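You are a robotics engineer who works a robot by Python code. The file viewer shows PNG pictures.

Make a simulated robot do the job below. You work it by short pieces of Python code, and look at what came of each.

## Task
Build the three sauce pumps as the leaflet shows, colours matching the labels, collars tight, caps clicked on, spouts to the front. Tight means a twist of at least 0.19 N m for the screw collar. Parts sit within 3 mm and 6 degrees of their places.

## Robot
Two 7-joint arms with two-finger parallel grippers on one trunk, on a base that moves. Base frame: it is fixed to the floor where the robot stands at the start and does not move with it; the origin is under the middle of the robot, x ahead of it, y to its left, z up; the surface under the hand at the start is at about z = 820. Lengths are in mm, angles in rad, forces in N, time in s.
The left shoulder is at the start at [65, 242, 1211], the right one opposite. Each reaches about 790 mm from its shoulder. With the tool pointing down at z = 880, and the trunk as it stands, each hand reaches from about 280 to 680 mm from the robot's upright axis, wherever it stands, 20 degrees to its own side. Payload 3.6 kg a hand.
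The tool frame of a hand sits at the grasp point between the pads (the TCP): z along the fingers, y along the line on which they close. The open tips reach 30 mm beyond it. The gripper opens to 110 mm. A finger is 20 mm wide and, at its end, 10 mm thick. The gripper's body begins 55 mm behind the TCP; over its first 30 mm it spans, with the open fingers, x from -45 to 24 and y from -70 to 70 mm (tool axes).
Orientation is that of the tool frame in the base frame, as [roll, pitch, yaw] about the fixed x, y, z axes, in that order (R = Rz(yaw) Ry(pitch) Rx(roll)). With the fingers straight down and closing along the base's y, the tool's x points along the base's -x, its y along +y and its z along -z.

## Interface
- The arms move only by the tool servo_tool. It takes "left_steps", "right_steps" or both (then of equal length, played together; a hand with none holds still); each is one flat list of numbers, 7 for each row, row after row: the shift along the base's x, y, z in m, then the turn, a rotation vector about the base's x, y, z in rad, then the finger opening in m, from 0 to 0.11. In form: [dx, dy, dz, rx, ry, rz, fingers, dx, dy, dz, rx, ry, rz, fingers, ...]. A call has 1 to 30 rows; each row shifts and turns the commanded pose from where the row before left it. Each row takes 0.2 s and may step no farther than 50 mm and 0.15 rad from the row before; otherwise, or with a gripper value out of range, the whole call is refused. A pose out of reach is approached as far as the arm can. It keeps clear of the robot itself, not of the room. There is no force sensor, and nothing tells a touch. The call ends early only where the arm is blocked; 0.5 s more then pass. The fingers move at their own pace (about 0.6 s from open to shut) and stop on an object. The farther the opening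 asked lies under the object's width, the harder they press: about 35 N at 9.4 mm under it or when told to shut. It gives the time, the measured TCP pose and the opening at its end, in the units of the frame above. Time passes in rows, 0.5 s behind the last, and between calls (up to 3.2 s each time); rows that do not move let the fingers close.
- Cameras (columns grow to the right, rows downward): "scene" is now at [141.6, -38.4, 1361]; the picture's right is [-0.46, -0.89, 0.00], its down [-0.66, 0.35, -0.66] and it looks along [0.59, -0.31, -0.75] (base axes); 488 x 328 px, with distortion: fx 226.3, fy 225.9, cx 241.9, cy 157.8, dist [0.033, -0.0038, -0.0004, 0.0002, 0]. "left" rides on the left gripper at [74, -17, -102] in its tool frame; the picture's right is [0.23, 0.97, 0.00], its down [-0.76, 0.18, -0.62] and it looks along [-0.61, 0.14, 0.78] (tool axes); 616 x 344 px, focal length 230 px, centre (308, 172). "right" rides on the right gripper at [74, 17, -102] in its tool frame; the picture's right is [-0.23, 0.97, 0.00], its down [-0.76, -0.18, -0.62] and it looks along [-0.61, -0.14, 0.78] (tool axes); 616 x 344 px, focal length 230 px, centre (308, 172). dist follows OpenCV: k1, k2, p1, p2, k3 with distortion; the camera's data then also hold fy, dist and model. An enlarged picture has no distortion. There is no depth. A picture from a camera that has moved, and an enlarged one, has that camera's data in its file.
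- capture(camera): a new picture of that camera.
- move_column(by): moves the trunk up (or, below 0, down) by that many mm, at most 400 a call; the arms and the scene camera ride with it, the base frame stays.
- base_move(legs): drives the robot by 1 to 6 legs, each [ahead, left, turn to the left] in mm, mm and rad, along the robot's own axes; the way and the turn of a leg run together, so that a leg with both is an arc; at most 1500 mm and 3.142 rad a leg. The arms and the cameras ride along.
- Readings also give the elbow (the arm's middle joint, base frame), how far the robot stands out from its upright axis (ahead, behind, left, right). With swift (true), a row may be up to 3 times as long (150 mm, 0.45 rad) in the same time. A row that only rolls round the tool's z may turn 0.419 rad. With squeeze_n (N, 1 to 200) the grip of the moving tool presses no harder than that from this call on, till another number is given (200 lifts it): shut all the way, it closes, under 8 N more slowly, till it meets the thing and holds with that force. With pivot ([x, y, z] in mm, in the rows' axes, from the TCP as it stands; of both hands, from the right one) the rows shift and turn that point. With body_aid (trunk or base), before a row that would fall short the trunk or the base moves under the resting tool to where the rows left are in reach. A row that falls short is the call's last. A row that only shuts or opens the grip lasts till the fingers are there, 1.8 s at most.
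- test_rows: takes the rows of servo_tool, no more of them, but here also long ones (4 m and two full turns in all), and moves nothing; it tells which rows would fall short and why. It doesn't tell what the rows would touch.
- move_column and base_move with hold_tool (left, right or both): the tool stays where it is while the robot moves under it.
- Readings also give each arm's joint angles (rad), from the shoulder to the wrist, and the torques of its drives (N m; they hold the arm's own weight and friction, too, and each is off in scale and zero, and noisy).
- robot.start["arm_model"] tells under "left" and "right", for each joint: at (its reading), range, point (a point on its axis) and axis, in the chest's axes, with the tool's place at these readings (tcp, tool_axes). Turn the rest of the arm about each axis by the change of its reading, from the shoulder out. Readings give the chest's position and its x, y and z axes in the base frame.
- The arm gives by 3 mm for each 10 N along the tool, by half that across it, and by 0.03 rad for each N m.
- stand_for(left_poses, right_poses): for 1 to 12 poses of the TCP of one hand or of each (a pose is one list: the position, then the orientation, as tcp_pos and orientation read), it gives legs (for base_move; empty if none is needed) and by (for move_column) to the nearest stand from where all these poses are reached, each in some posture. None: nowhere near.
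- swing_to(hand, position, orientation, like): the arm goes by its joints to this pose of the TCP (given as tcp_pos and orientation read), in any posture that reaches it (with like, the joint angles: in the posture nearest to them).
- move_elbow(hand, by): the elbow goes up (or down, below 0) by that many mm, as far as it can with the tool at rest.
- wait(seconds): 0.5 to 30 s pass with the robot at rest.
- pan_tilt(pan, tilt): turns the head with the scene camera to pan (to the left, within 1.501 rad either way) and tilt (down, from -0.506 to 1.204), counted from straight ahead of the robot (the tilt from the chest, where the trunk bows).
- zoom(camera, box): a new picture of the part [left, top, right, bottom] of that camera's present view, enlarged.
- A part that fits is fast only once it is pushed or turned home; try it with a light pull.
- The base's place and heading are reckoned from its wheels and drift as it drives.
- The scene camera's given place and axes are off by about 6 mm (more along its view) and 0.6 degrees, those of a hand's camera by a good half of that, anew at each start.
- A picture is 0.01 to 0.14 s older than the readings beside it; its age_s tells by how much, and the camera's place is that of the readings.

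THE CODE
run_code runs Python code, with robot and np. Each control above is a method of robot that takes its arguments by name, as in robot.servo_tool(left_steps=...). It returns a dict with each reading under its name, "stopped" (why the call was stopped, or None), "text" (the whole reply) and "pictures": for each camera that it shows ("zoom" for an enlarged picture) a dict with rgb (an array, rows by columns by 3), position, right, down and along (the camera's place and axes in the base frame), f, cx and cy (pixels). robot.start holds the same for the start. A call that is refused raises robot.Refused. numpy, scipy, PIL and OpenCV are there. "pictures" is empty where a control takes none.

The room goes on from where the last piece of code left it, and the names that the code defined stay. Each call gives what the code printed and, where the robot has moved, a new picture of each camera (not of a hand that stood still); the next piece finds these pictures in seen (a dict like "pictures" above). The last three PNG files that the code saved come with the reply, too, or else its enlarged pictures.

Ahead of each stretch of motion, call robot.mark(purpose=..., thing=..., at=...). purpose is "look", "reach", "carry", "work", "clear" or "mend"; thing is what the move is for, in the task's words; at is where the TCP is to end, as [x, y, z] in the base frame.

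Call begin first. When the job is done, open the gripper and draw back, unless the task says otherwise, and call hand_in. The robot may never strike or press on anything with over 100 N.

Request:
begin()

```text
The code runs in /workdir/runs/start0.
time_s: 0.0
left_tcp_pos: [410.9, 39.7, 1229.6]
left_orientation: [3.14, -0.001, -3.141]
left_finger_gap: 110.0
left_joint angles: [2.412, 0.298, -1.784, 1.641, 2.855, -1.89, 1.868]
left_joint torques: [12.99, 3.04, 5.56, -4.97, -0.05, -0.2, 0.2]
left_elbow: [298.4, 306.8, 1406.0]
right_tcp_pos: [423.0, -383.6, 1158.0]
right_orientation: [3.141, 0.0, 3.14]
right_finger_gap: 109.9
right_joint angles: [1.887, 1.229, -1.354, 1.855, 2.737, -2.501, 1.651]
right_joint torques: [10.39, -1.94, 6.92, -0.83, 0.06, 0.04, -0.03]
right_elbow: [194.4, -526.2, 1241.6]
trunk travel left (down, up): [-326.0, 437.0]
robot x, y, heading: [-0.3, 0.7, -0.002]
stands out: [473.0, 274.0, 370.0, 594.0]
chest position: [45.9, -0.6, 1213.4]
chest axes: [[0.9921, 0.0, -0.1252], [0.0, 1.0, 0.0002], [0.1252, -0.0002, 0.9921]]
head pan, tilt: [-0.482, 0.843]
at 0 s; pictures: scene, right, left
```

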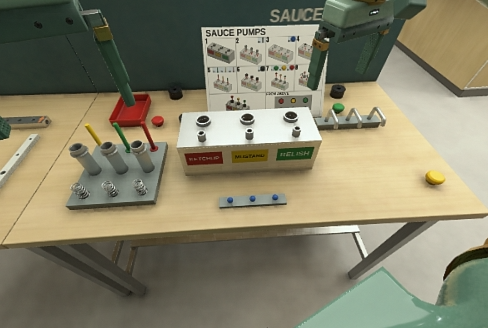

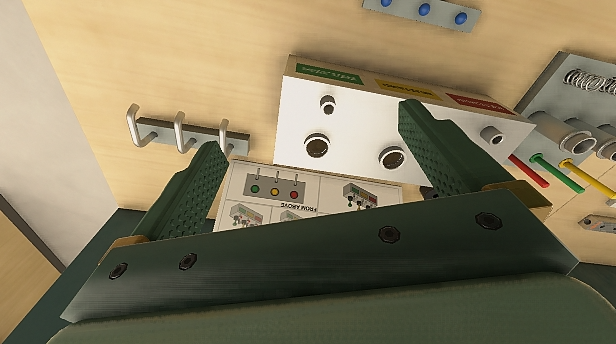

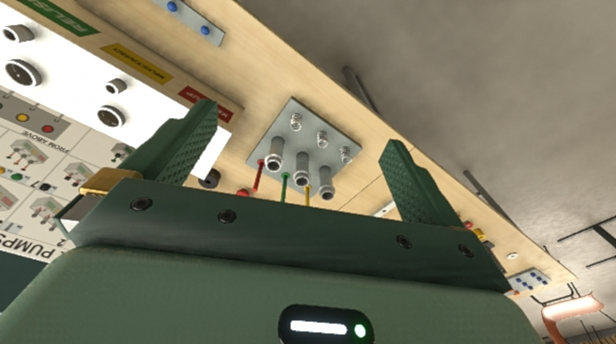

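```python
import numpy as np, cv2, os
from PIL import Image
print(robot.start.keys())
print(robot.start['text'])
print(robot.start['arm_model'])
for k,v in robot.start['pictures'].items():
    print(k,{a:b for a,b in v.items() if a!='rgb'})
def save(p,name,scale=1):
    im=Image.fromarray(p['rgb'])
    if scale!=1: im=im.resize((int(im.width*scale),int(im.height*scale)),Image.LANCZOS)
    im.save(name)
r=robot.zoom(camera='scene',box=[195,20,335,115])
print(r['text'])
p=r['pictures']['zoom']; print(p['rgb'].shape,{a:b for a,b in p.items() if a!='rgb'})
save(p,'leaf.png',2)
```

```text
dict_keys(['stopped', 'text', 'time_s', 'left_tcp_pos', 'left_orientation', 'left_finger_gap', 'left_joint angles', 'left_joint torques', 'left_elbow', 'right_tcp_pos', 'right_orientation', 'right_finger_gap', 'right_joint angles', 'right_joint torques', 'right_elbow', 'trunk travel left (down, up)', 'robot x, y, heading', 'stands out', 'chest position', 'chest axes', 'head pan, tilt', 'pictures', 'arm_model'])
time_s: 0.0
left_tcp_pos: [410.9, 39.7, 1229.6]
left_orientation: [3.14, -0.001, -3.141]
left_finger_gap: 110.0
left_joint angles: [2.412, 0.298, -1.784, 1.641, 2.855, -1.89, 1.868]
left_joint torques: [12.99, 3.04, 5.56, -4.97, -0.05, -0.2, 0.2]
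left_elbow: [298.4, 306.8, 1406.0]
right_tcp_pos: [423.0, -383.6, 1158.0]
right_orientation: [3.141, 0.0, 3.14]
right_finger_gap: 109.9
right_joint angles: [1.887, 1.229, -1.354, 1.855, 2.737, -2.501, 1.651]
right_joint torques: [10.39, -1.94, 6.92, -0.83, 0.06, 0.04, -0.03]
right_elbow: [194.4, -526.2, 1241.6]
trunk travel left (down, up): [-326.0, 437.0]
robot x, y, heading: [-0.3, 0.7, -0.002]
stands out: [473.0, 274.0, 370.0, 594.0]
chest position: [45.9, -0.6, 1213.4]
chest axes: [[0.9921, 0.0, -0.1252], [0.0, 1.0, 0.0002], [0.1252, -0.0002, 0.9921]]
head pan, tilt: [-0.482, 0.843]
{'left': {'at': [2.41187, 0.29932, -1.78425, 1.64113, 2.85484, -1.89037, 1.86698], 'range': [[-1.15192, 2.96706], [-0.40143, 2.56563], [-2.56563, 2.56563], [0.03491, 2.51327], [-2.86234, 2.86234], [-2.86234, 2.86234], [-3.00197, 3.00197]], 'point': [[19.4, 173.9, 0.2], [19.4, 241.9, 0.2], [79.0, 269.5, 66.9], [228.2, 306.7, 224.6], [275.5, 225.6, 247.7], [335.1, 39.1, 252.3], [342.0, 39.1, 197.7]], 'axis': [[0.0, -1.0, 0.0002], [-0.7457, 0.0001, 0.6663], [-0.6367, -0.2949, -0.7125], [0.6872, 0.2023, -0.6978], [-0.3044, 0.9523, -0.0236], [-0.8845, 0.2523, 0.3924], [-0.1254, -0.0001, 0.9921]], 'slides': [False, False, False, False, False, False, False], 'tcp': [359.0, 39.1, 63.8], 'tool_axes': [[-0.9921, -0.0005, -0.1254], [-0.0005, 1.0, 0.0], [0.1254, 0.0001, -0.9921]]}, 'right': {'at': [1.88618, 1.22784, -1.35507, 1.85459, 2.73685, -2.50158, 1.65161], 'range': [[-1.15192, 2.96706], [-0.40143, 2.56563], [-2.56563, 2.56563], [0.03491, 2.51327], [-2.86234, 2.86234], [-2.86234, 2.86234], [-3.00197, 3.00197]], 'point': [[19.4, -173.5, 0.2], [19.4, -241.5, 0.2], [49.3, -329.7, 10.0], [142.7, -525.8, 47.1], [221.4, -496.1, 94.6], [355.8, -382.7, 180.9], [362.7, -382.7, 126.3]], 'axis': [[0.0, -1.0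, 0.0002], [0.3106, -0.0002, -0.9505], [0.3196, -0.9418, 0.1046], [-0.495, -0.0718, 0.8659], [0.6862, 0.579, 0.4403], [0.919, 0.0699, -0.3881], [0.1254, -0.0008, -0.9921]], 'slides': [False, False, False, False, False, False, False], 'tcp': [379.6, -382.8, -7.6], 'tool_axes': [[-0.9921, -0.0004, -0.1254], [-0.0003, 1.0, -0.0008], [0.1254, -0.0008, -0.9921]]}}
scene {'position': array([ 141.6,  -38.4, 1361. ]), 'right': array([-4.640e-01, -8.858e-01,  1.000e-04]), 'down': array([-0.6622,  0.3468, -0.6643]), 'along': array([ 0.5884, -0.3083, -0.7475]), 'f': 226.3, 'cx': 241.9, 'cy': 157.8, 'fy': 225.9, 'dist': array([ 0.033 , -0.0038, -0.0004,  0.0002,  0.    ]), 'model': 'radial', 'age_s': 0.033}
right {'position': array([ 349.6, -367.9, 1259.5]), 'right': array([ 2.261e-01,  9.741e-01, -3.000e-04]), 'down': array([ 0.7622, -0.1768,  0.6228]), 'along': array([ 0.6066, -0.1411, -0.7824]), 'f': 230.0, 'cx': 308.0, 'cy': 172.0, 'age_s': 0.04}
left {'position': array([ 336.2,   21.4, 1332.4]), 'right': array([-2.273e-01,  9.738e-01,  1.000e-04]), 'down': array([0.7615, 0.1777, 0.6234]), 'along': array([ 0.607 ,  0.1416, -0.782 ]), 'f': 230.0, 'cx': 308.0, 'cy': 172.0, 'age_s': 0.041}
3.49 times; it has an f, cx and cy of its own
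(327, 488, 3) {'position': array([ 141.6,  -38.4, 1361. ]), 'right': array([-4.640e-01, -8.858e-01,  1.000e-04]), 'down': array([-0.6622,  0.3468, -0.6643]), 'along': array([ 0.5884, -0.3083, -0.7475]), 'f': 790.5, 'cx': 164.2, 'cy': 476.1, 'age_s': 0.033}
at 0 s; pictures: leaf.png
```

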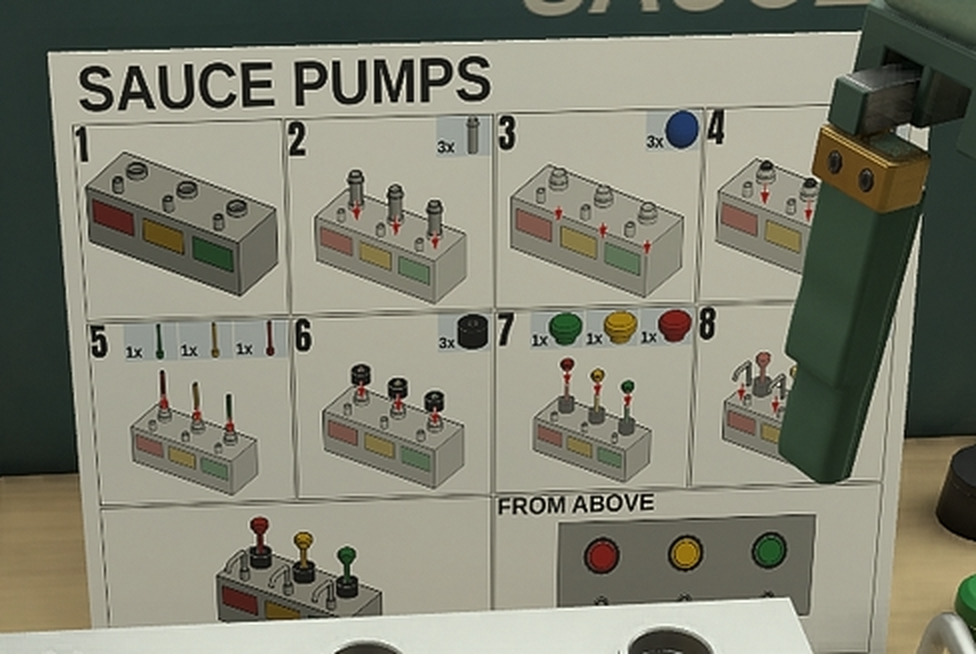

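```python
def zs(cam,box,name=None,scale=2):
    r=robot.zoom(camera=cam,box=box); p=r['pictures']['zoom']
    if name: save(p,name,scale)
    return p
a=zs('scene',[200,30,281,85],'l1.png',2.5)
b=zs('scene',[250,28,331,83],'l2.png',2.5)
c=zs('scene',[220,65,301,120],'l3.png',2.5)
```

```text
at 0 s; pictures: l1.png, l2.png, l3.png
```

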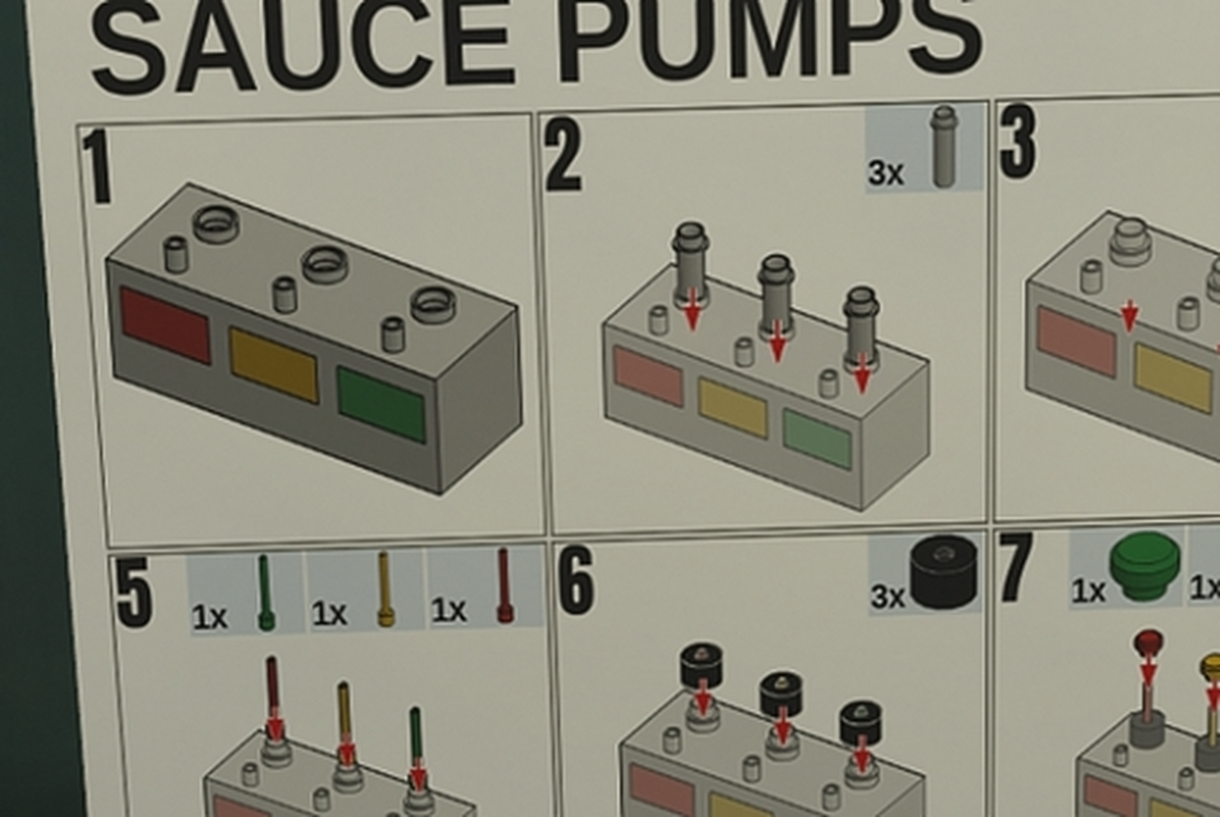

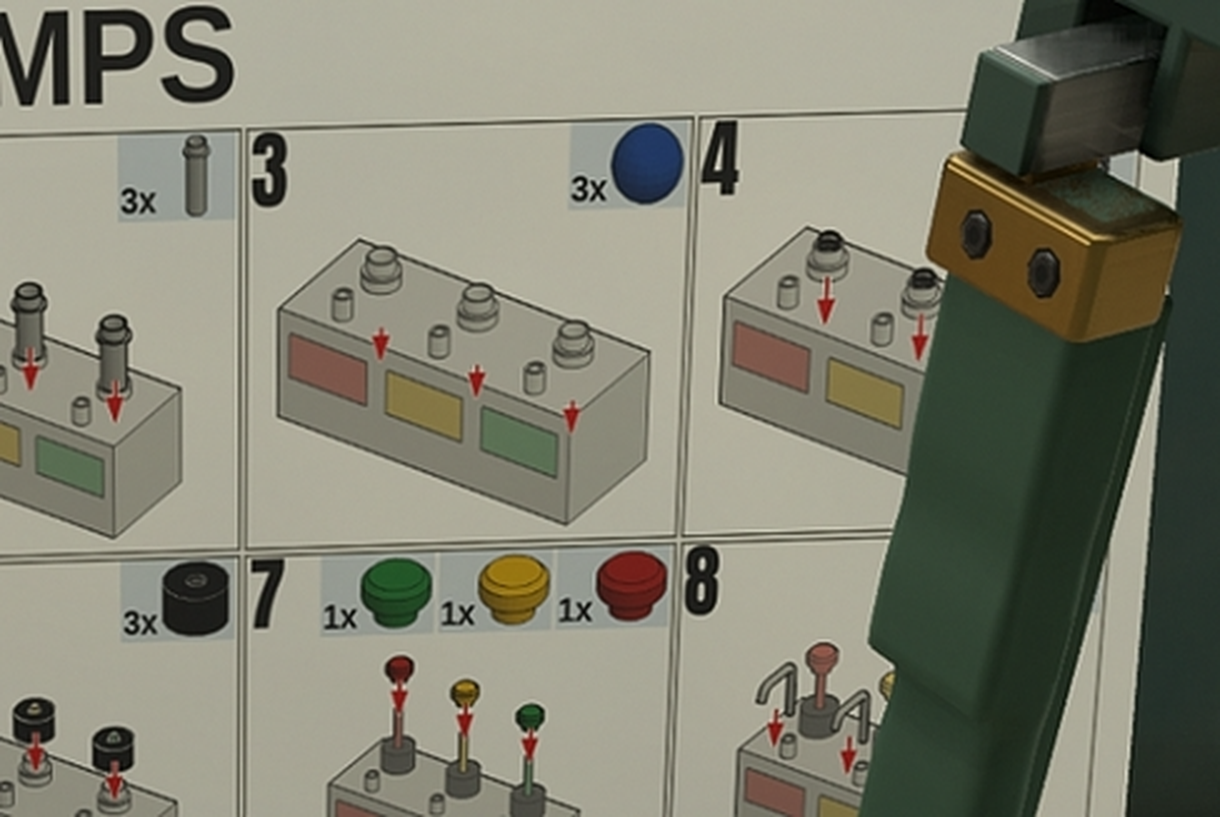

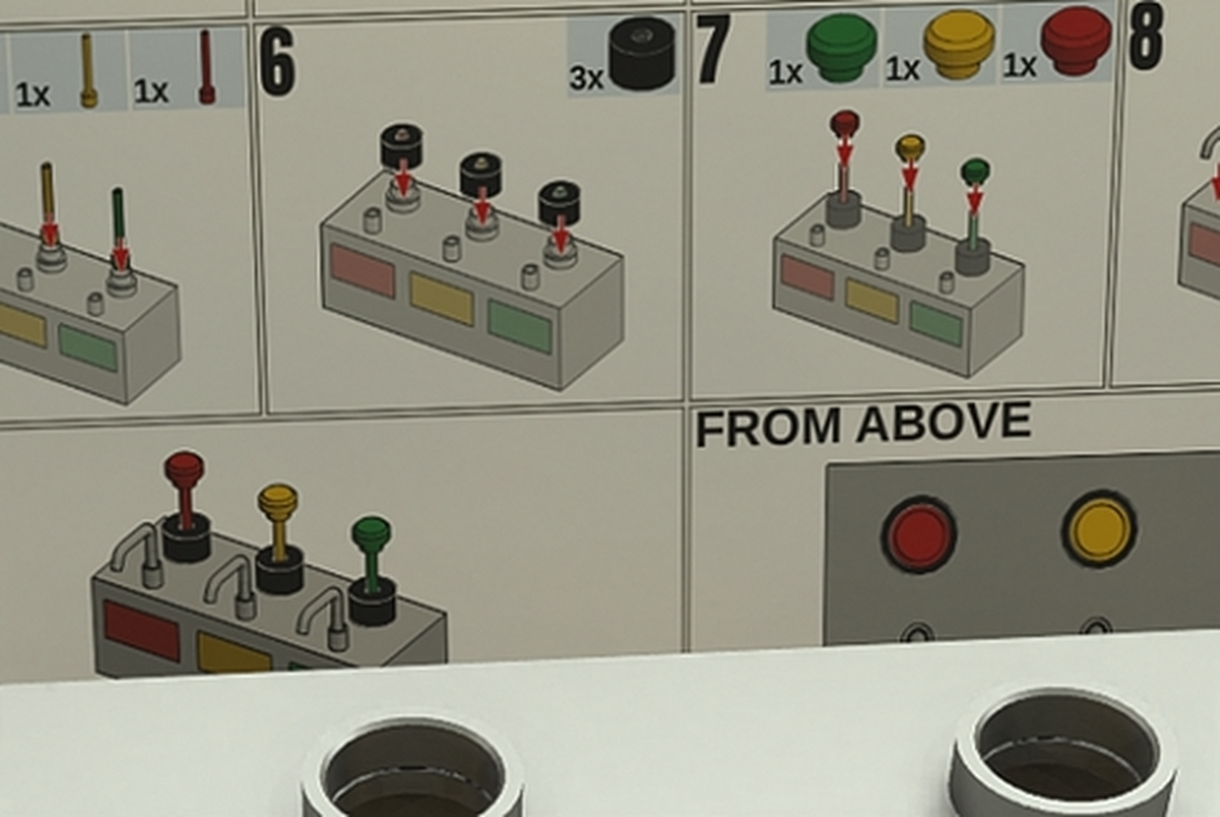

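```python
a=zs('right',[200,150,420,250],None); Image.fromarray(a['rgb'][::-1,::-1]).resize((1400,int(1400*a['rgb'].shape[0]/a['rgb'].shape[1])),Image.LANCZOS).save('r1.png')
a=zs('left',[0,80,160,260],None); Image.fromarray(a['rgb'][::-1,::-1]).resize((1000,int(1000*a['rgb'].shape[0]/a['rgb'].shape[1])),Image.LANCZOS).save('r2.png')
a=zs('scene',[50,90,190,215],'r3.png',2.5)
```

```text
at 0 s; pictures: r1.png, r2.png, r3.png
```

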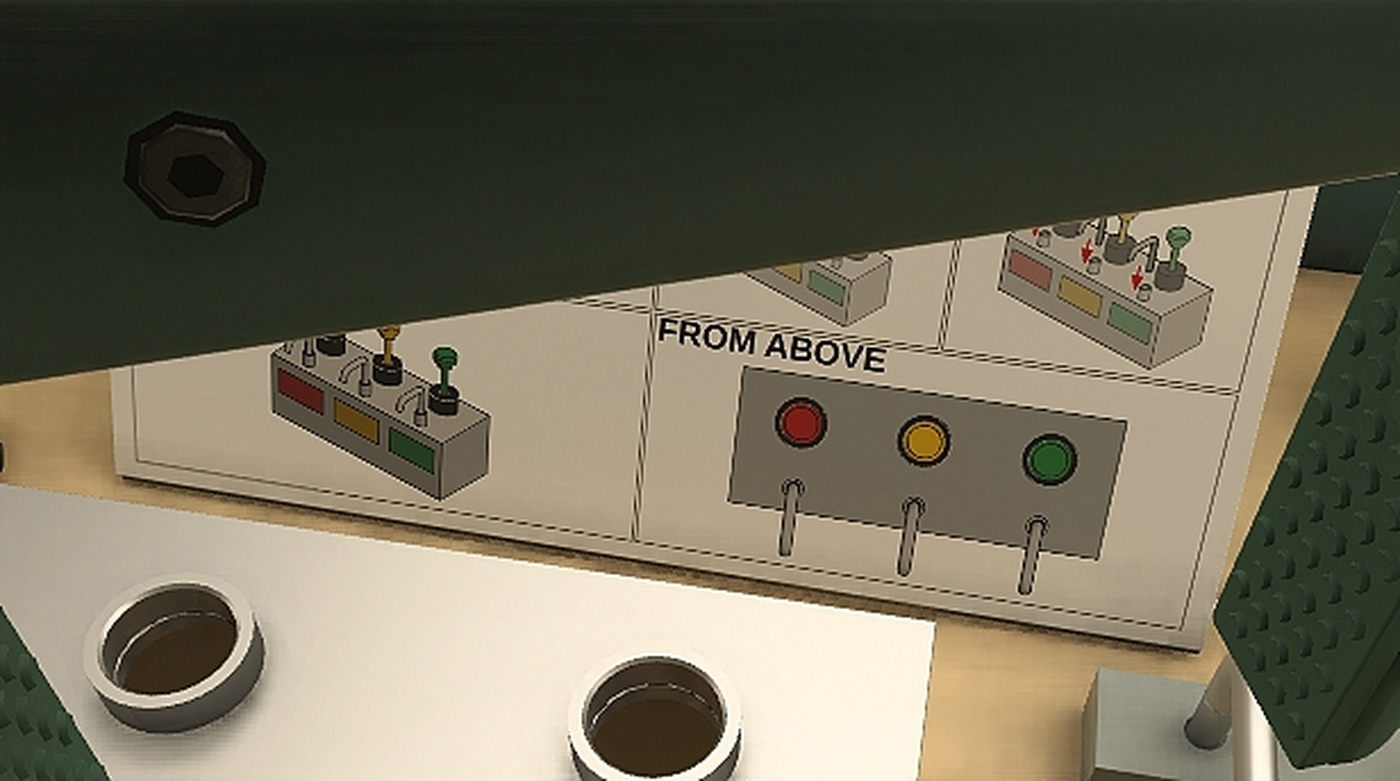

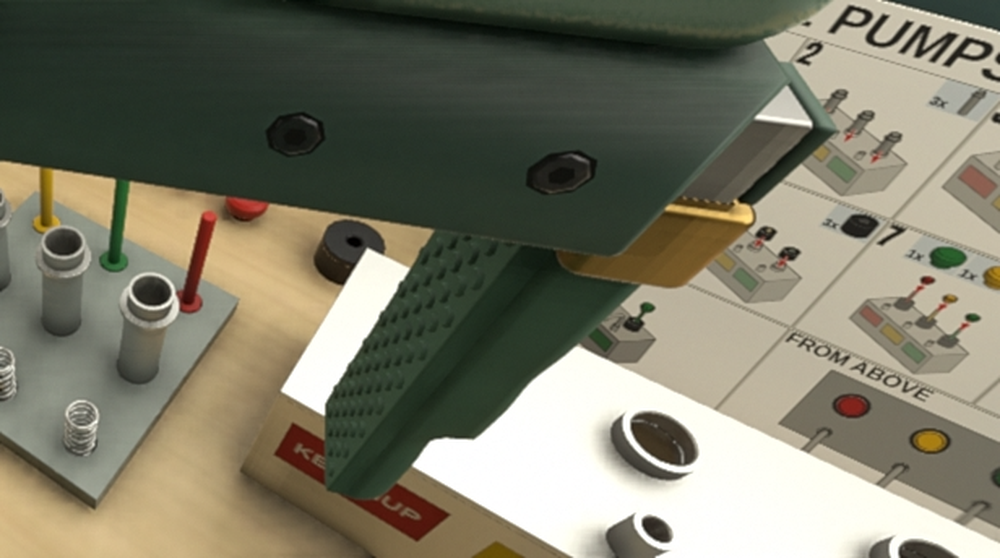

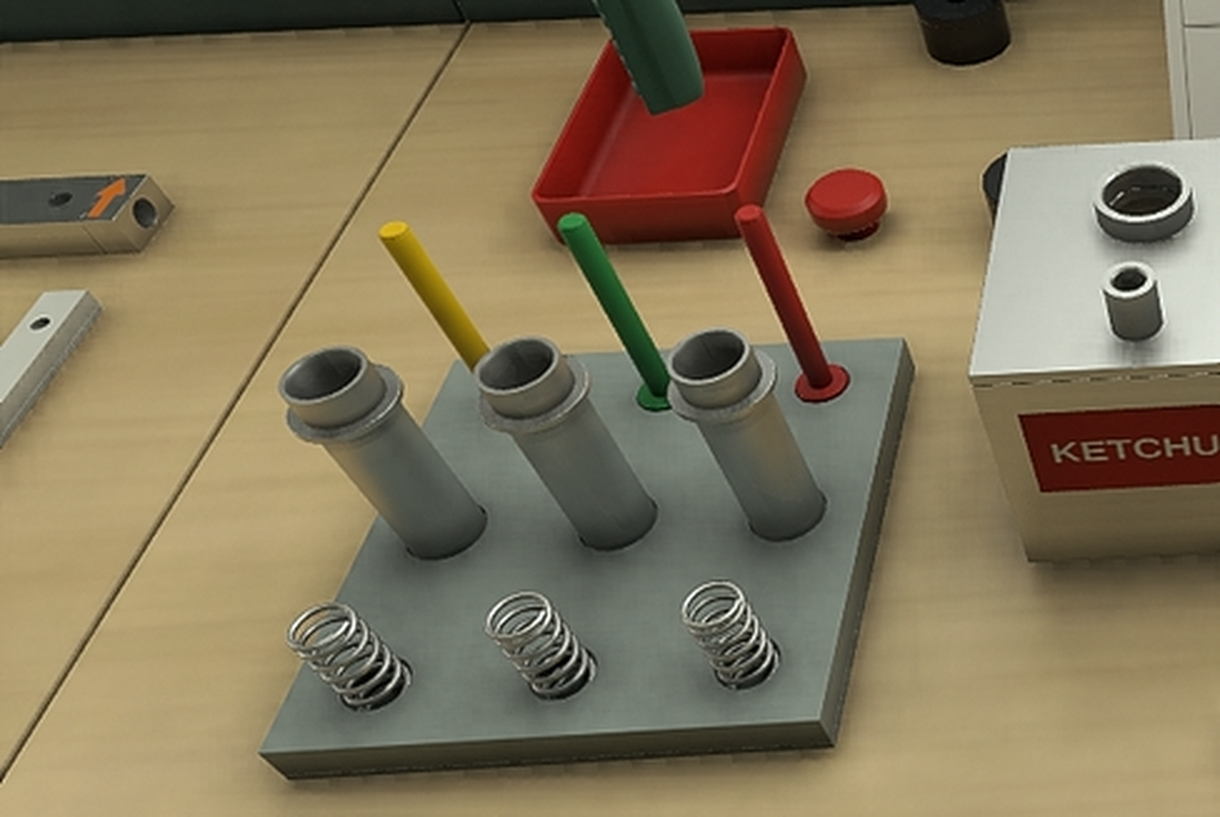

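```python
a=zs('scene',[170,90,330,215],'r1.png',2.5)
a=zs('scene',[310,70,470,195],'r2.png',2.5)
a=zs('right',[110,70,280,190],'r3.png',2)
```

```text
at 0 s; pictures: r1.png, r2.png, r3.png
```

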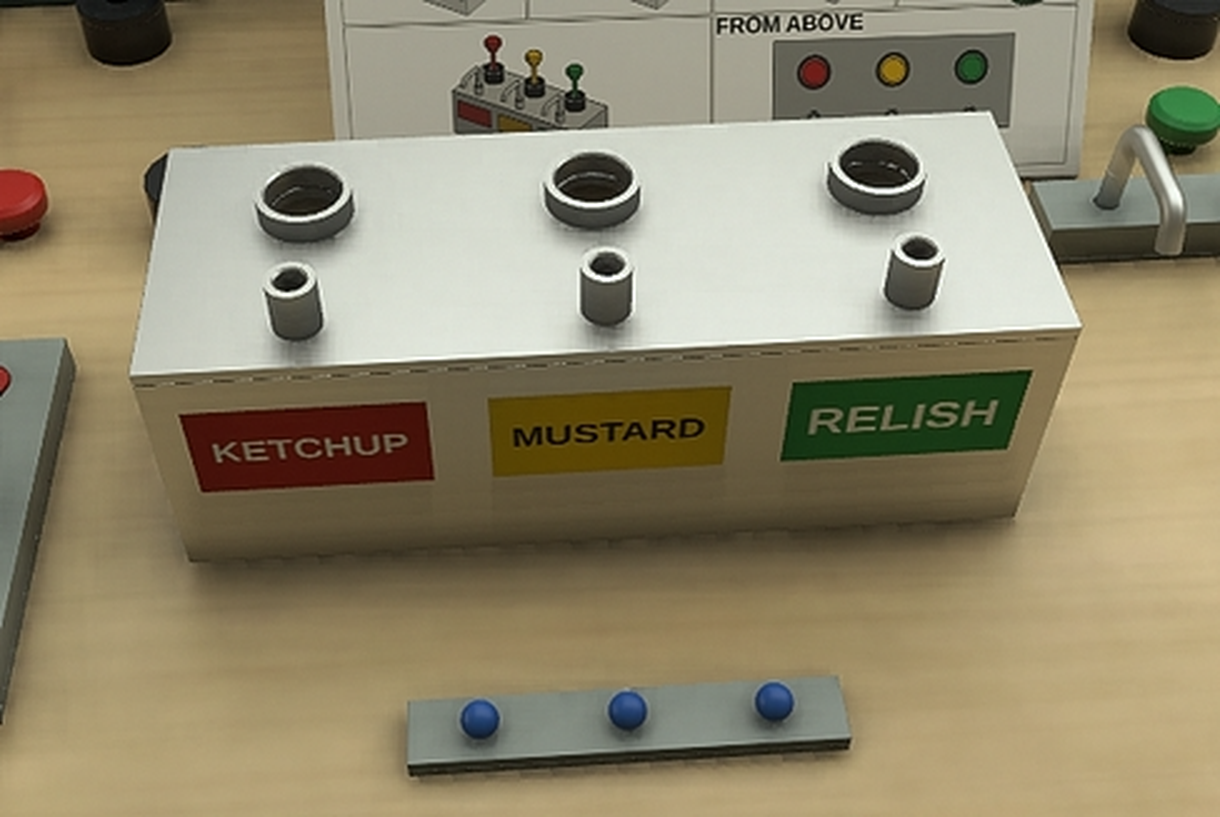

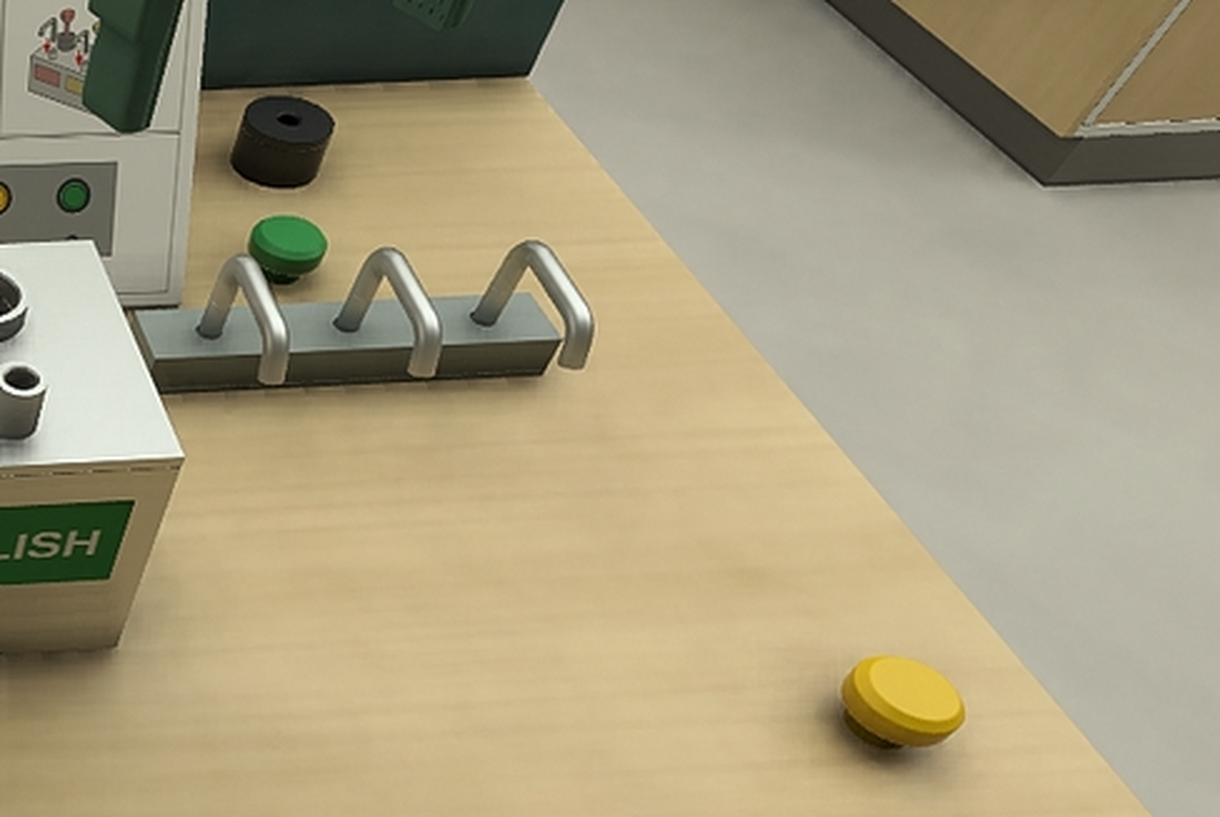

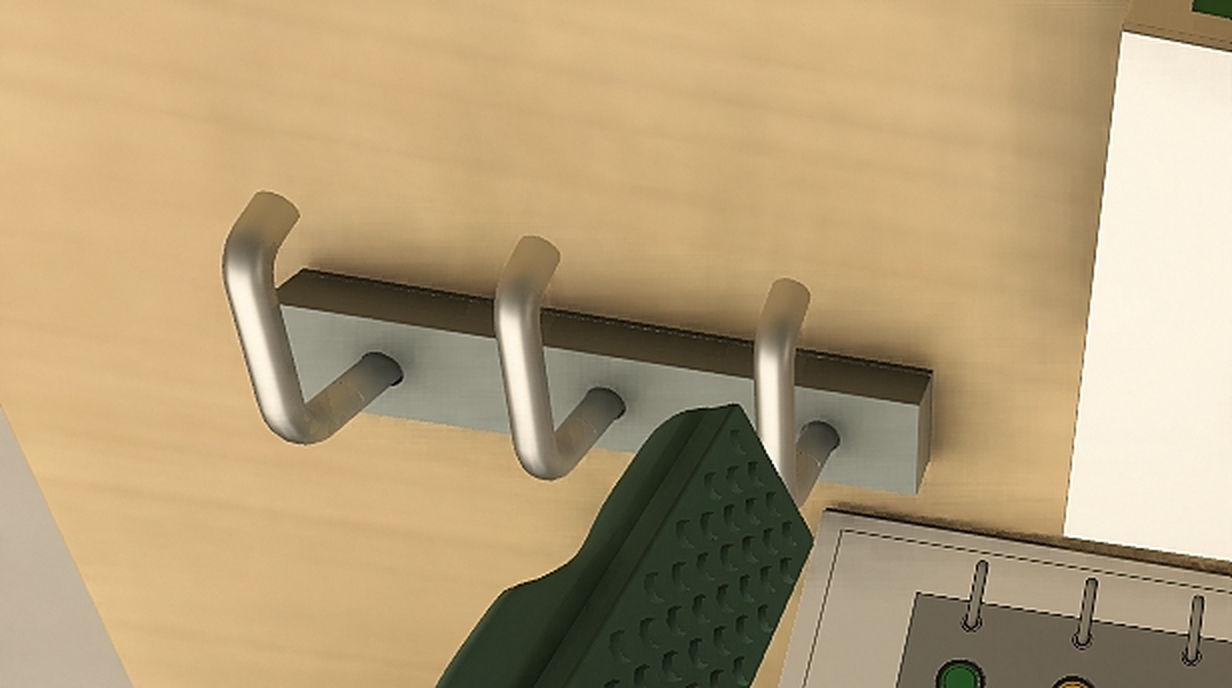

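```python
import time
from scipy.spatial.transform import Rotation as Rot
from scipy.optimize import least_squares, minimize
from PIL import ImageDraw
def Rc(p):
    M=np.array([p['right'],p['down'],p['along']],float)
    U,S,Vt=np.linalg.svd(M); return U@Vt
def ray(p,u,v):
    x=(u-p['cx'])/p['f']; y=(v-p['cy'])/p.get('fy',p['f'])
    if 'dist' in p and p['dist'] is not None:
        K=np.eye(3); q=cv2.undistortPoints(np.array([[[x,y]]],float),K,np.array(p['dist'],float))[0,0]; x,y=q
    d=Rc(p).T@np.array([x,y,1.]); return np.array(p['position'],float),d/np.linalg.norm(d)
def proj(p,X):
    X=np.atleast_2d(np.array(X,float)); c=(X-p['position'])@Rc(p).T
    x=c[:,0]/c[:,2]; y=c[:,1]/c[:,2]
    if 'dist' in p and p['dist'] is not None:
        k1,k2,p1,p2,k3=p['dist']; r2=x*x+y*y; g=1+k1*r2+k2*r2*r2+k3*r2**3
        x,y=x*g+2*p1*x*y+p2*(r2+2*x*x), y*g+p1*(r2+2*y*y)+2*p2*x*y
    return np.c_[x*p['f']+p['cx'],y*p.get('fy',p['f'])+p['cy']]
def onz(p,u,v,z):
    o,d=ray(p,u,v); return o+d*(z-o[2])/d[2]
def tri(obs):
    A=np.zeros((3,3));b=np.zeros(3); rs=[ray(*o) for o in obs]
    for o,d in rs:
        M=np.eye(3)-np.outer(d,d); A+=M;b+=M@o
    X=np.linalg.solve(A,b)
    return X,[round(float(np.linalg.norm(np.cross(X-o,d))),1) for o,d in rs]
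np.set_printoptions(precision=1,suppress=True,linewidth=160)
S0=robot.start['pictures']
s,r_,l=S0['scene'],S0['right'],S0['left']
for n,o in {'hole_g':[(s,291,115.5),(r_,316.5,146),(l,20,73)],'hole_y':[(s,248,117.5),(r_,393,159),(l,110,116)],
 'ball_g':[(s,275.5,197.5),(r_,386,1)],'ball_y':[(s,253,199),(r_,424,9.5),(l,172,6)],'ball_r':[(s,230.5,200),(r_,461,18),(l,205.5,30)],
 'cyl1':[(s,137.5,145),(l,273.5,166)]}.items():
    print(n,tri(o))
for n,(u,v) in {'capY':(434,182),'capG':(338,112),'collarR':(337,95),'collarL':(176,97),'capR':(158,123),'tblfront_l':(0,247),'tblfront_r':(486,217),'tblbackR':(379,82),'boxFL':(185,175),'boxFR':(312,168.5)}.items():
    print(n,onz(s,u,v,820))
```

```text
hole_g (array([ 539.1, -399.8,  954.4]), [5.3, 1.4, 4.1])
hole_y (array([ 587.5, -284.6,  955.8]), [6.6, 2.4, 6.0])
ball_g (array([ 385.4, -263.1,  845.6]), [3.3, 3.3])
ball_y (array([ 411.2, -206.9,  839.7]), [5.3, 2.1, 3.5])
ball_r (array([ 435. , -151.9,  841.1]), [5.7, 1.9, 4.1])
cyl1 (array([656.7,  13.2, 922.8]), [3.8, 3.8])
capY [ 229.8 -705.6  820. ]
capG [ 605.2 -700.7  820. ]
collarR [ 695.2 -779.4  820. ]
collarL [ 996.4 -175.6  820. ]
capR [862.9 -67.4 820. ]
tblfront_l [581.8 361.5 820. ]
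tblfront_r [ 103.7 -714.4  820. ]
tblbackR [  685.  -1013.4   820. ]
boxFL [585.3 -78.8 820. ]
boxFR [ 429.1 -431.1  820. ]
at 0 s; pictures: none, as the robot has not moved
```

```python
import pickle
def mosaic(cam,base,k=6,region=None):
    """stitch zooms into one undistorted big picture"""
    H,W=base['rgb'].shape[:2]
    x0,y0,x1,y1=region or (0,0,W,H)
    f=base['f']*k
    out=np.zeros((int((y1-y0)*k),int((x1-x0)*k),3),np.uint8)
    cx=(base['cx']-x0)*k; cy=(base['cy']-y0)*k
    w,h=W/k,H/k
    nx=int(np.ceil((x1-x0)/(w*0.9))); ny=int(np.ceil((y1-y0)/(h*0.9)))
    for j in range(ny):
        for i in range(nx):
            a=x0+(x1-x0-w)*i/max(nx-1,1); b=y0+(y1-y0-h)*j/max(ny-1,1)
            z=robot.zoom(camera=cam,box=[a,b,a+w,b+h])['pictures']['zoom']
            sc=f/z['f']
            M=np.array([[sc,0,cx-sc*z['cx']],[0,sc,cy-sc*z['cy']]])
            wi=cv2.warpAffine(z['rgb'],M,(out.shape[1],out.shape[0]),flags=cv2.INTER_CUBIC)
            m=cv2.warpAffine(np.pad(np.full((z['rgb'].shape[0]-4,z['rgb'].shape[1]-4),255,np.uint8),2),M,(out.shape[1],out.shape[0]),flags=cv2.INTER_NEAREST)>0
            out[m]=wi[m]
    return dict(rgb=out,position=z['position'],right=z['right'],down=z['down'],along=z['along'],f=f,cx=cx,cy=cy)
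t=time.time()
z=robot.zoom(camera='right',box=[100.3,100.2,100.3+616/6,100.2+344/6]); print(z['text'],{a:b for a,b in z['pictures']['zoom'].items() if a!='rgb'},z['pictures']['zoom']['rgb'].shape, time.time()-t)
TH=-0.418
def toT(p,th=None):
    th=TH if th is None else th
    c,s_=np.cos(th),np.sin(th); p=np.array(p,float); return np.array([c*p[0]+s_*p[1],-s_*p[0]+c*p[1],p[2]])
for n,(u,v,z) in {'capY':(434,178,845),'capG':(338,107,845),'collarR':(338,88,850),'collarL':(175,90,850),'collarL2':(183,115,850),'capR':(157,119,845),'cyl1':(137.5,145,940),'cyl3':(78,149,940),'spr1':(137,184,870),'spr3':(76,187,870),'plY':(88,125,930),'plR':(143,123,930),'ballg':(275.5,197.5,838),'ballr':(230.5,200,838),'spout1':(337,113,840),'spout3':(373,111,840),'holeR':(203,119.5,950),'holeG':(291,115.5,950),'leafL':(207,110,820)}.items():
    print(n,toT(onz(s,u,v,z)))
```

```text
6.00 times; it has an f, cx and cy of its own {'position': array([ 349.6, -367.9, 1259.5]), 'right': array([ 0.2,  1. , -0. ]), 'down': array([ 0.8, -0.2,  0.6]), 'along': array([ 0.6, -0.1, -0.8]), 'f': 1379.7, 'cx': 1245.8, 'cy': 430.8, 'age_s': 0.04} (344, 616, 3) 1.0809156894683838
capY [ 493.3 -533.4  845. ]
capG [ 835.7 -385.9  845. ]
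collarR [ 956.5 -426.1  850. ]
collarL [986.2 242.  850. ]
collarL2 [818.9 192.3 850. ]
capR [807.7 283.8 845. ]
cyl1 [580.3 266.5 940. ]
cyl3 [574.8 411.2 940. ]
spr1 [506.4 273.9 870. ]
spr3 [507.5 425.5 870. ]
plY [681.7 431.4 930. ]
plR [682.1 277.9 930. ]
ballg [461.2 -88.  838. ]
ballr [461.2  32.2 838. ]
spout1 [ 806.3 -373.6  840. ]
spout3 [ 808.3 -509.1  840. ]
holeR [662.8 100.1 950. ]
holeG [ 664.6 -154.1  950. ]
leafL [884.6 111.9 820. ]
at 0 s; pictures: 012_zoom.png
```

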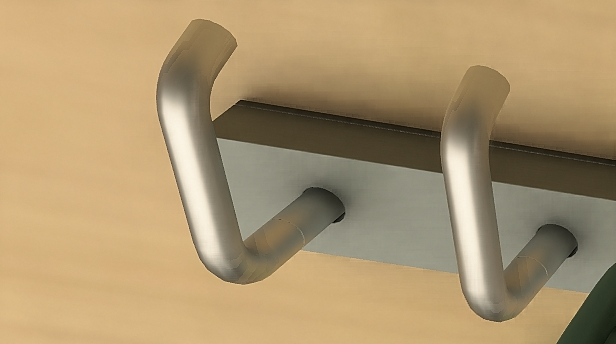

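```python
t=time.time()
M0={}
M0['scene']=mosaic('scene',s,6,(55,75,455,220))
M0['right']=mosaic('right',r_,6,(115,0,616,215))
M0['left']=mosaic('left',l,6,(0,0,380,210))
print(time.time()-t)
pickle.dump(M0,open('M0.pkl','wb'))
def fromT(p,th=TH): return toT(p,-th)
def pose(pT,yaw=0): 
    return list(map(float,fromT(pT)))+[np.pi,0,float(np.pi+TH+yaw)]
Lp=[pose(x) for x in [(580,266,920),(575,411,1060),(507,274,860),(507,425,860),(682,431,920),(986,242,850),(819,192,850),(808,284,850),(663,100,1100),(663,-154,1100),(663,-154,960)]]
Rp=[pose(x) for x in [(461,-88,850),(461,32,850),(493,-533,850),(836,-386,850),(956,-426,850),(808,-509,900),(663,100,970),(663,-154,1100),(600,100,1000)]]
print(robot.stand_for(left_poses=Lp,right_poses=Rp)['text'])
Image.fromarray(M0['scene']['rgb']).resize((1600,580)).save('r1.png')
Image.fromarray(M0['right']['rgb']).resize((1503,645)).save('r2.png')
Image.fromarray(M0['left']['rgb']).resize((1520,840)).save('r3.png')
```

```text
61.00483584403992
legs: None
by: None
at 0 s; pictures: scene, r1.png, r2.png, r3.png
```

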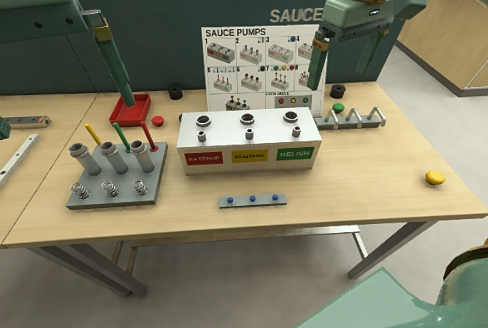

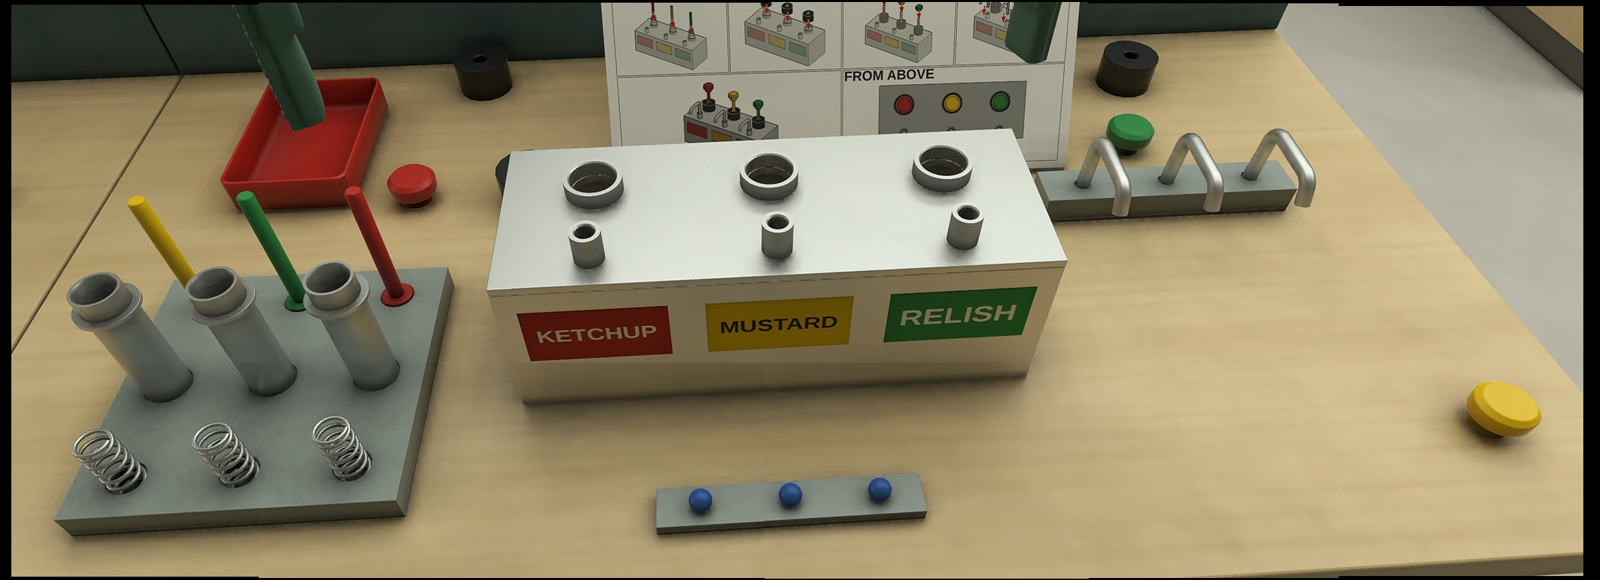

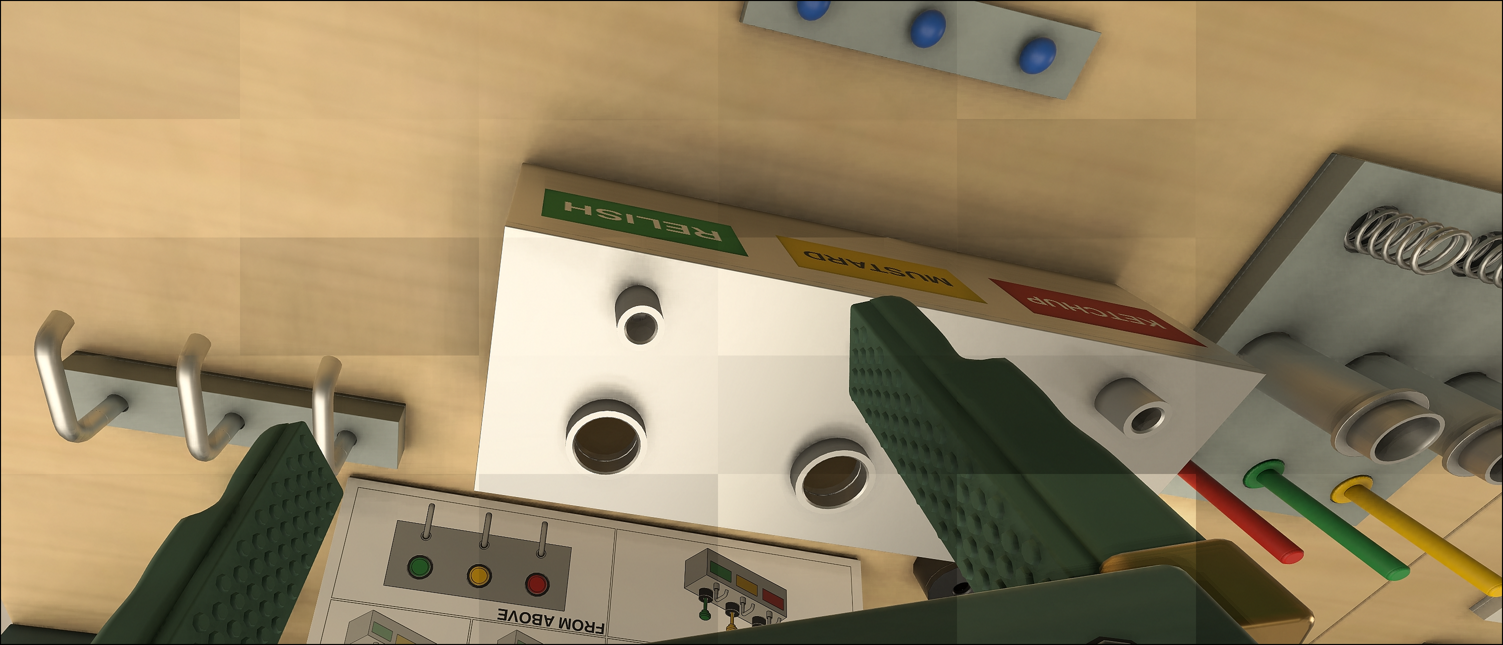

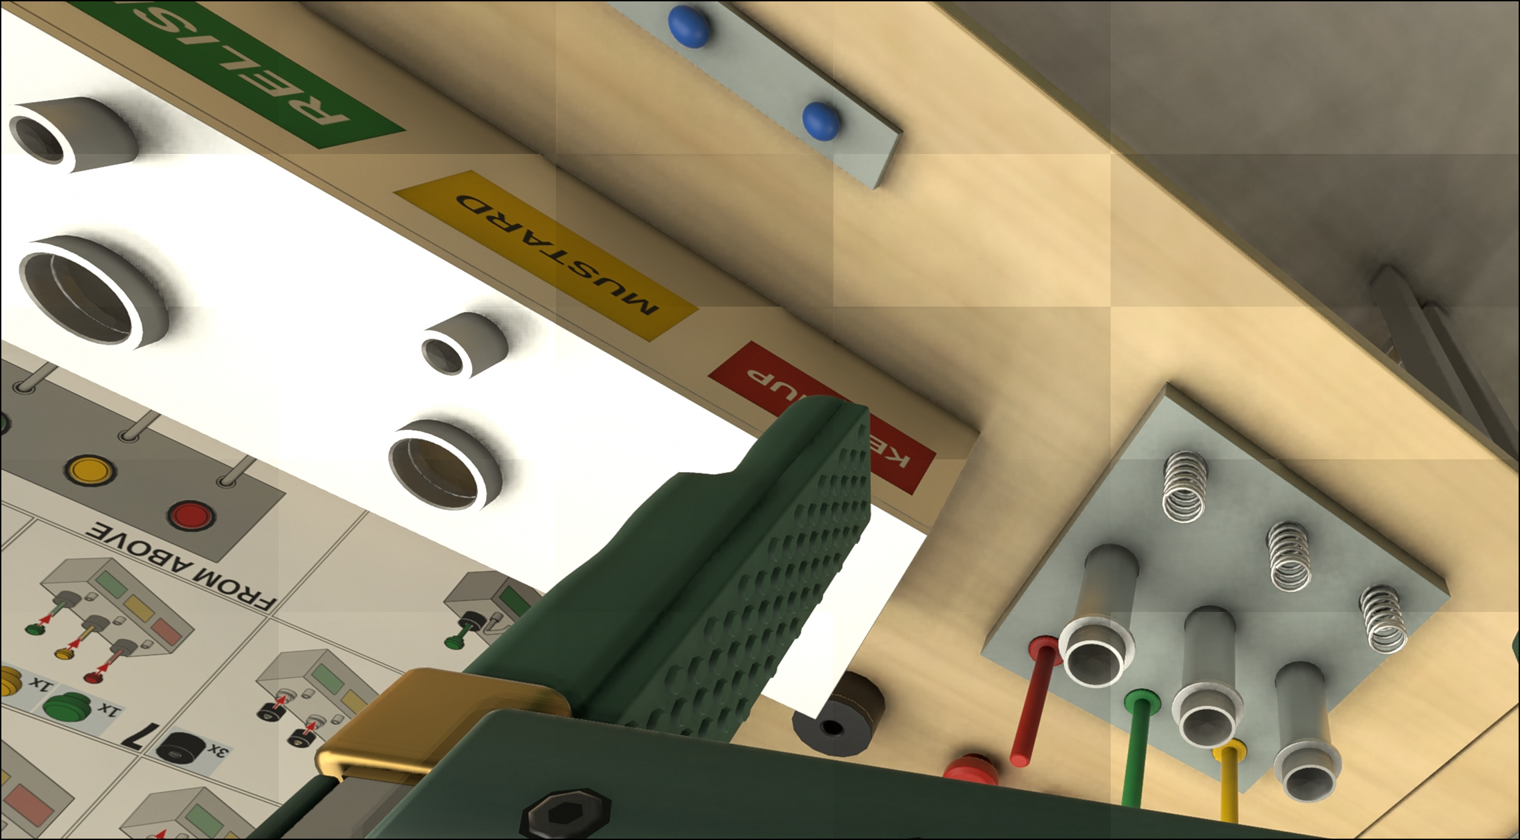

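```python
obs0={'scene':(1.5,{'tFL':(487,291),'tFR':(1067,261),'tBL':(511,152),'tBR':(1012,129),'bFL':(524,403),'bFR':(1026,375),
'KTL':(517,313),'KTR':(668,306),'KBL':(531,361),'KBR':(672,353),'MTL':(705,304),'MTR':(854,296),'MBL':(709,351),'MBR':(849,344),'RTL':(891,294),'RTR':(1037,287),'RBL':(884,342),'RBR':(1022,335),
'ringR':(593,178),'ringY':(769,170),'ringG':(942,162),'sockR':(586,231),'sockY':(778,221),'sockG':(967,213),'ballr':(700,500),'bally':(790,494),'c3':(95,288),'c2':(214,283),'c1':(329,277),'plG':(246,196),'plR':(353,191),'rFL':(55,520),'rFR':(397,501),'rBR':(447,267),'brBL':(656,489),'brFL':(657,528),'s1':(334,431),'s2':(217,438),'s3':(96,444),'pbR':(397,293)}),
'right':(2,{'tFR':(505,226),'tFL':(1266,374),'tBR':(475,490),'bFR':(523,163),'RTR':(541,215),'RTL':(748,256),'RBR':(545,189),'RBL':(731,226),'MTR':(793,264),'MTL':(987,303),'MBR':(777,236),'MBL':(953,272),'KTR':(1025,310),'KBR':(989,279),'KTL':(1206,346),'ringG':(606,442),'ringY':(830,479),'sockG':(641,326),'sockR':(1147,417),'bally':(928,28),'ballr':(1037,55),'c1':(1408,437),'plR':(1294,556),'plG':(1400,574),'rFR':(1366,161),'brFL':(1101,33),'brBL':(1066,98)}),
'left':(1.5,{'tFL':(926,535),'tBL':(821,718),'bFL':(980,433),'RTL':(321,149),'RBL':(406,129),'MTR':(393,192),'MBR':(471,170),'MTL':(650,342),'MBL':(699,308),'KTR':(708,376),'KBR':(751,341),'KTL':(913,495),'KBL':(936,454),'ringG':(82,295),'ringY':(438,468),'sockG':(37,141),'sockY':(443,355),'bally':(689,26),'ballr':(821,121),'c1':(1094,663),'c2':(1207,726),'c3':(1308,781),'plR':(1020,761),'rFR':(1166,394),'rFL':(1450,597),'rBR':(982,655),'brFL':(899,134),'brBL':(874,189),'s1':(1183,503),'s2':(1291,573),'s3':(1388,636),'pbR':(1046,650)})}
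def corr(p,c):
    q=dict(p); R=Rc(p); dR=Rot.from_rotvec(c[3:]).as_matrix()
    R2=dR@R; q['right'],q['down'],q['along']=R2; q['position']=np.array(p['position'])+R.T@c[:3]; return q
names=sorted({n for c in obs0 for n in obs0[c][1]})
X0=np.array([tri([(M0[c],obs0[c][1][n][0]*obs0[c][0],obs0[c][1][n][1]*obs0[c][0]) for c in obs0 if n in obs0[c][1]])[0] for n in names])
cams=list(obs0)
def res(x):
    X=x[18:].reshape(-1,3); out=[]
    for i,c in enumerate(cams):
        cc=x[6*i:6*i+6]; q=corr(M0[c],cc); k,o=obs0[c]
        idx=[names.index(n) for n in o]
        out+=list(((proj(q,X[idx])-k*np.array(list(o.values())))/1.5).ravel())
        sg=(4,0.007) if c=='scene' else (2.2,0.004)
        out+=list(cc[:3]/sg[0])+list(cc[3:]/sg[1])
    g=lambda n:X[names.index(n)]
    for grp in (['tFL','tFR','tBL','tBR'],['ringR','ringY','ringG'],['c1','c2','c3'],['KTL','MTL','RTR'],['rFL','rFR','rBR']):
        for n in grp[1:]: out.append((g(n)[2]-g(grp[0])[2])/0.3)
    return np.array(out)
sol=least_squares(res,np.r_[np.zeros(18),X0.ravel()],loss='soft_l1',x_scale=np.r_[np.tile([1,1,1,.002,.002,.002],3),np.ones(X0.size)])
X=sol.x[18:].reshape(-1,3); P0=dict(zip(names,X))
d=P0['tFL']-P0['tFR']; TH=np.arctan2(d[1],d[0])-np.pi/2; print('TH',TH, np.sqrt(np.mean(sol.fun**2)))
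C0={}
for i,c in enumerate(cams): C0[c]=sol.x[6*i:6*i+6]; print(c,C0[c][:3],np.degrees(C0[c][3:]).round(2).tolist())
for n in names: print(n,toT(P0[n]))
```

```text
TH -0.4125454181319481 0.7992136024342317
scene [-0.6  0.9 -0.1] [0.02, 0.52, -0.01]
right [ 0.5 -0.8  2.4] [0.02, 0.13, 0.12]
left [-0.6  0.8 -3.2] [0.06, 0.05, -0.11]
KBL [561.9 151.5 870.6]
KBR [560.6  52.2 873. ]
KTL [560.7 151.6 920.6]
KTR [562.6  51.2 917.3]
MBL [558.4  27.5 876.3]
MBR [560.3 -72.4 873.2]
MTL [560.5  26.9 920.7]
MTR [561.6 -74.  918.9]
RBL [560.1 -98.1 872.8]
RBR [ 560.8 -198.3  871.4]
RTL [560.5 -97.9 920.8]
RTR [ 560.4 -198.   920.6]
bFL [562.6 166.1 821.5]
bFR [ 561.  -212.8  823.5]
ballr [460.8  36.9 837.8]
bally [460.7 -22.9 838.3]
brBL [475.1  66.7 831.4]
brFL [446.2  66.7 831. ]
c1 [580.  270.9 943.4]
c2 [580.2 345.1 943.4]
c3 [580.1 419.5 943.5]
pbR [654.9 268.1 851.9]
plG [660.9 346.  949.5]
plR [660.6 271.6 949.5]
rBR [690.9 237.7 842.7]
rFL [471.8 455.4 842.8]
rFR [471.1 236.8 842.8]
ringG [ 655.3 -148.4  953.8]
ringR [657.6 101.9 953.7]
ringY [656.1 -23.9 953.5]
s1 [503.  271.9 879.5]
s2 [503.2 347.3 878.4]
s3 [500.5 420.1 883. ]
sockG [ 585.2 -147.6  968.6]
sockR [584.5 100.6 968.9]
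sockY [584.3 -22.8 969.2]
tBL [703.5 167.9 944.5]
tBR [ 705.8 -212.6  944.6]
tFL [561.2 166.1 944.5]
tFR [ 561.2 -212.6  944.5]
at 0 s; pictures: none, as the robot has not moved
```

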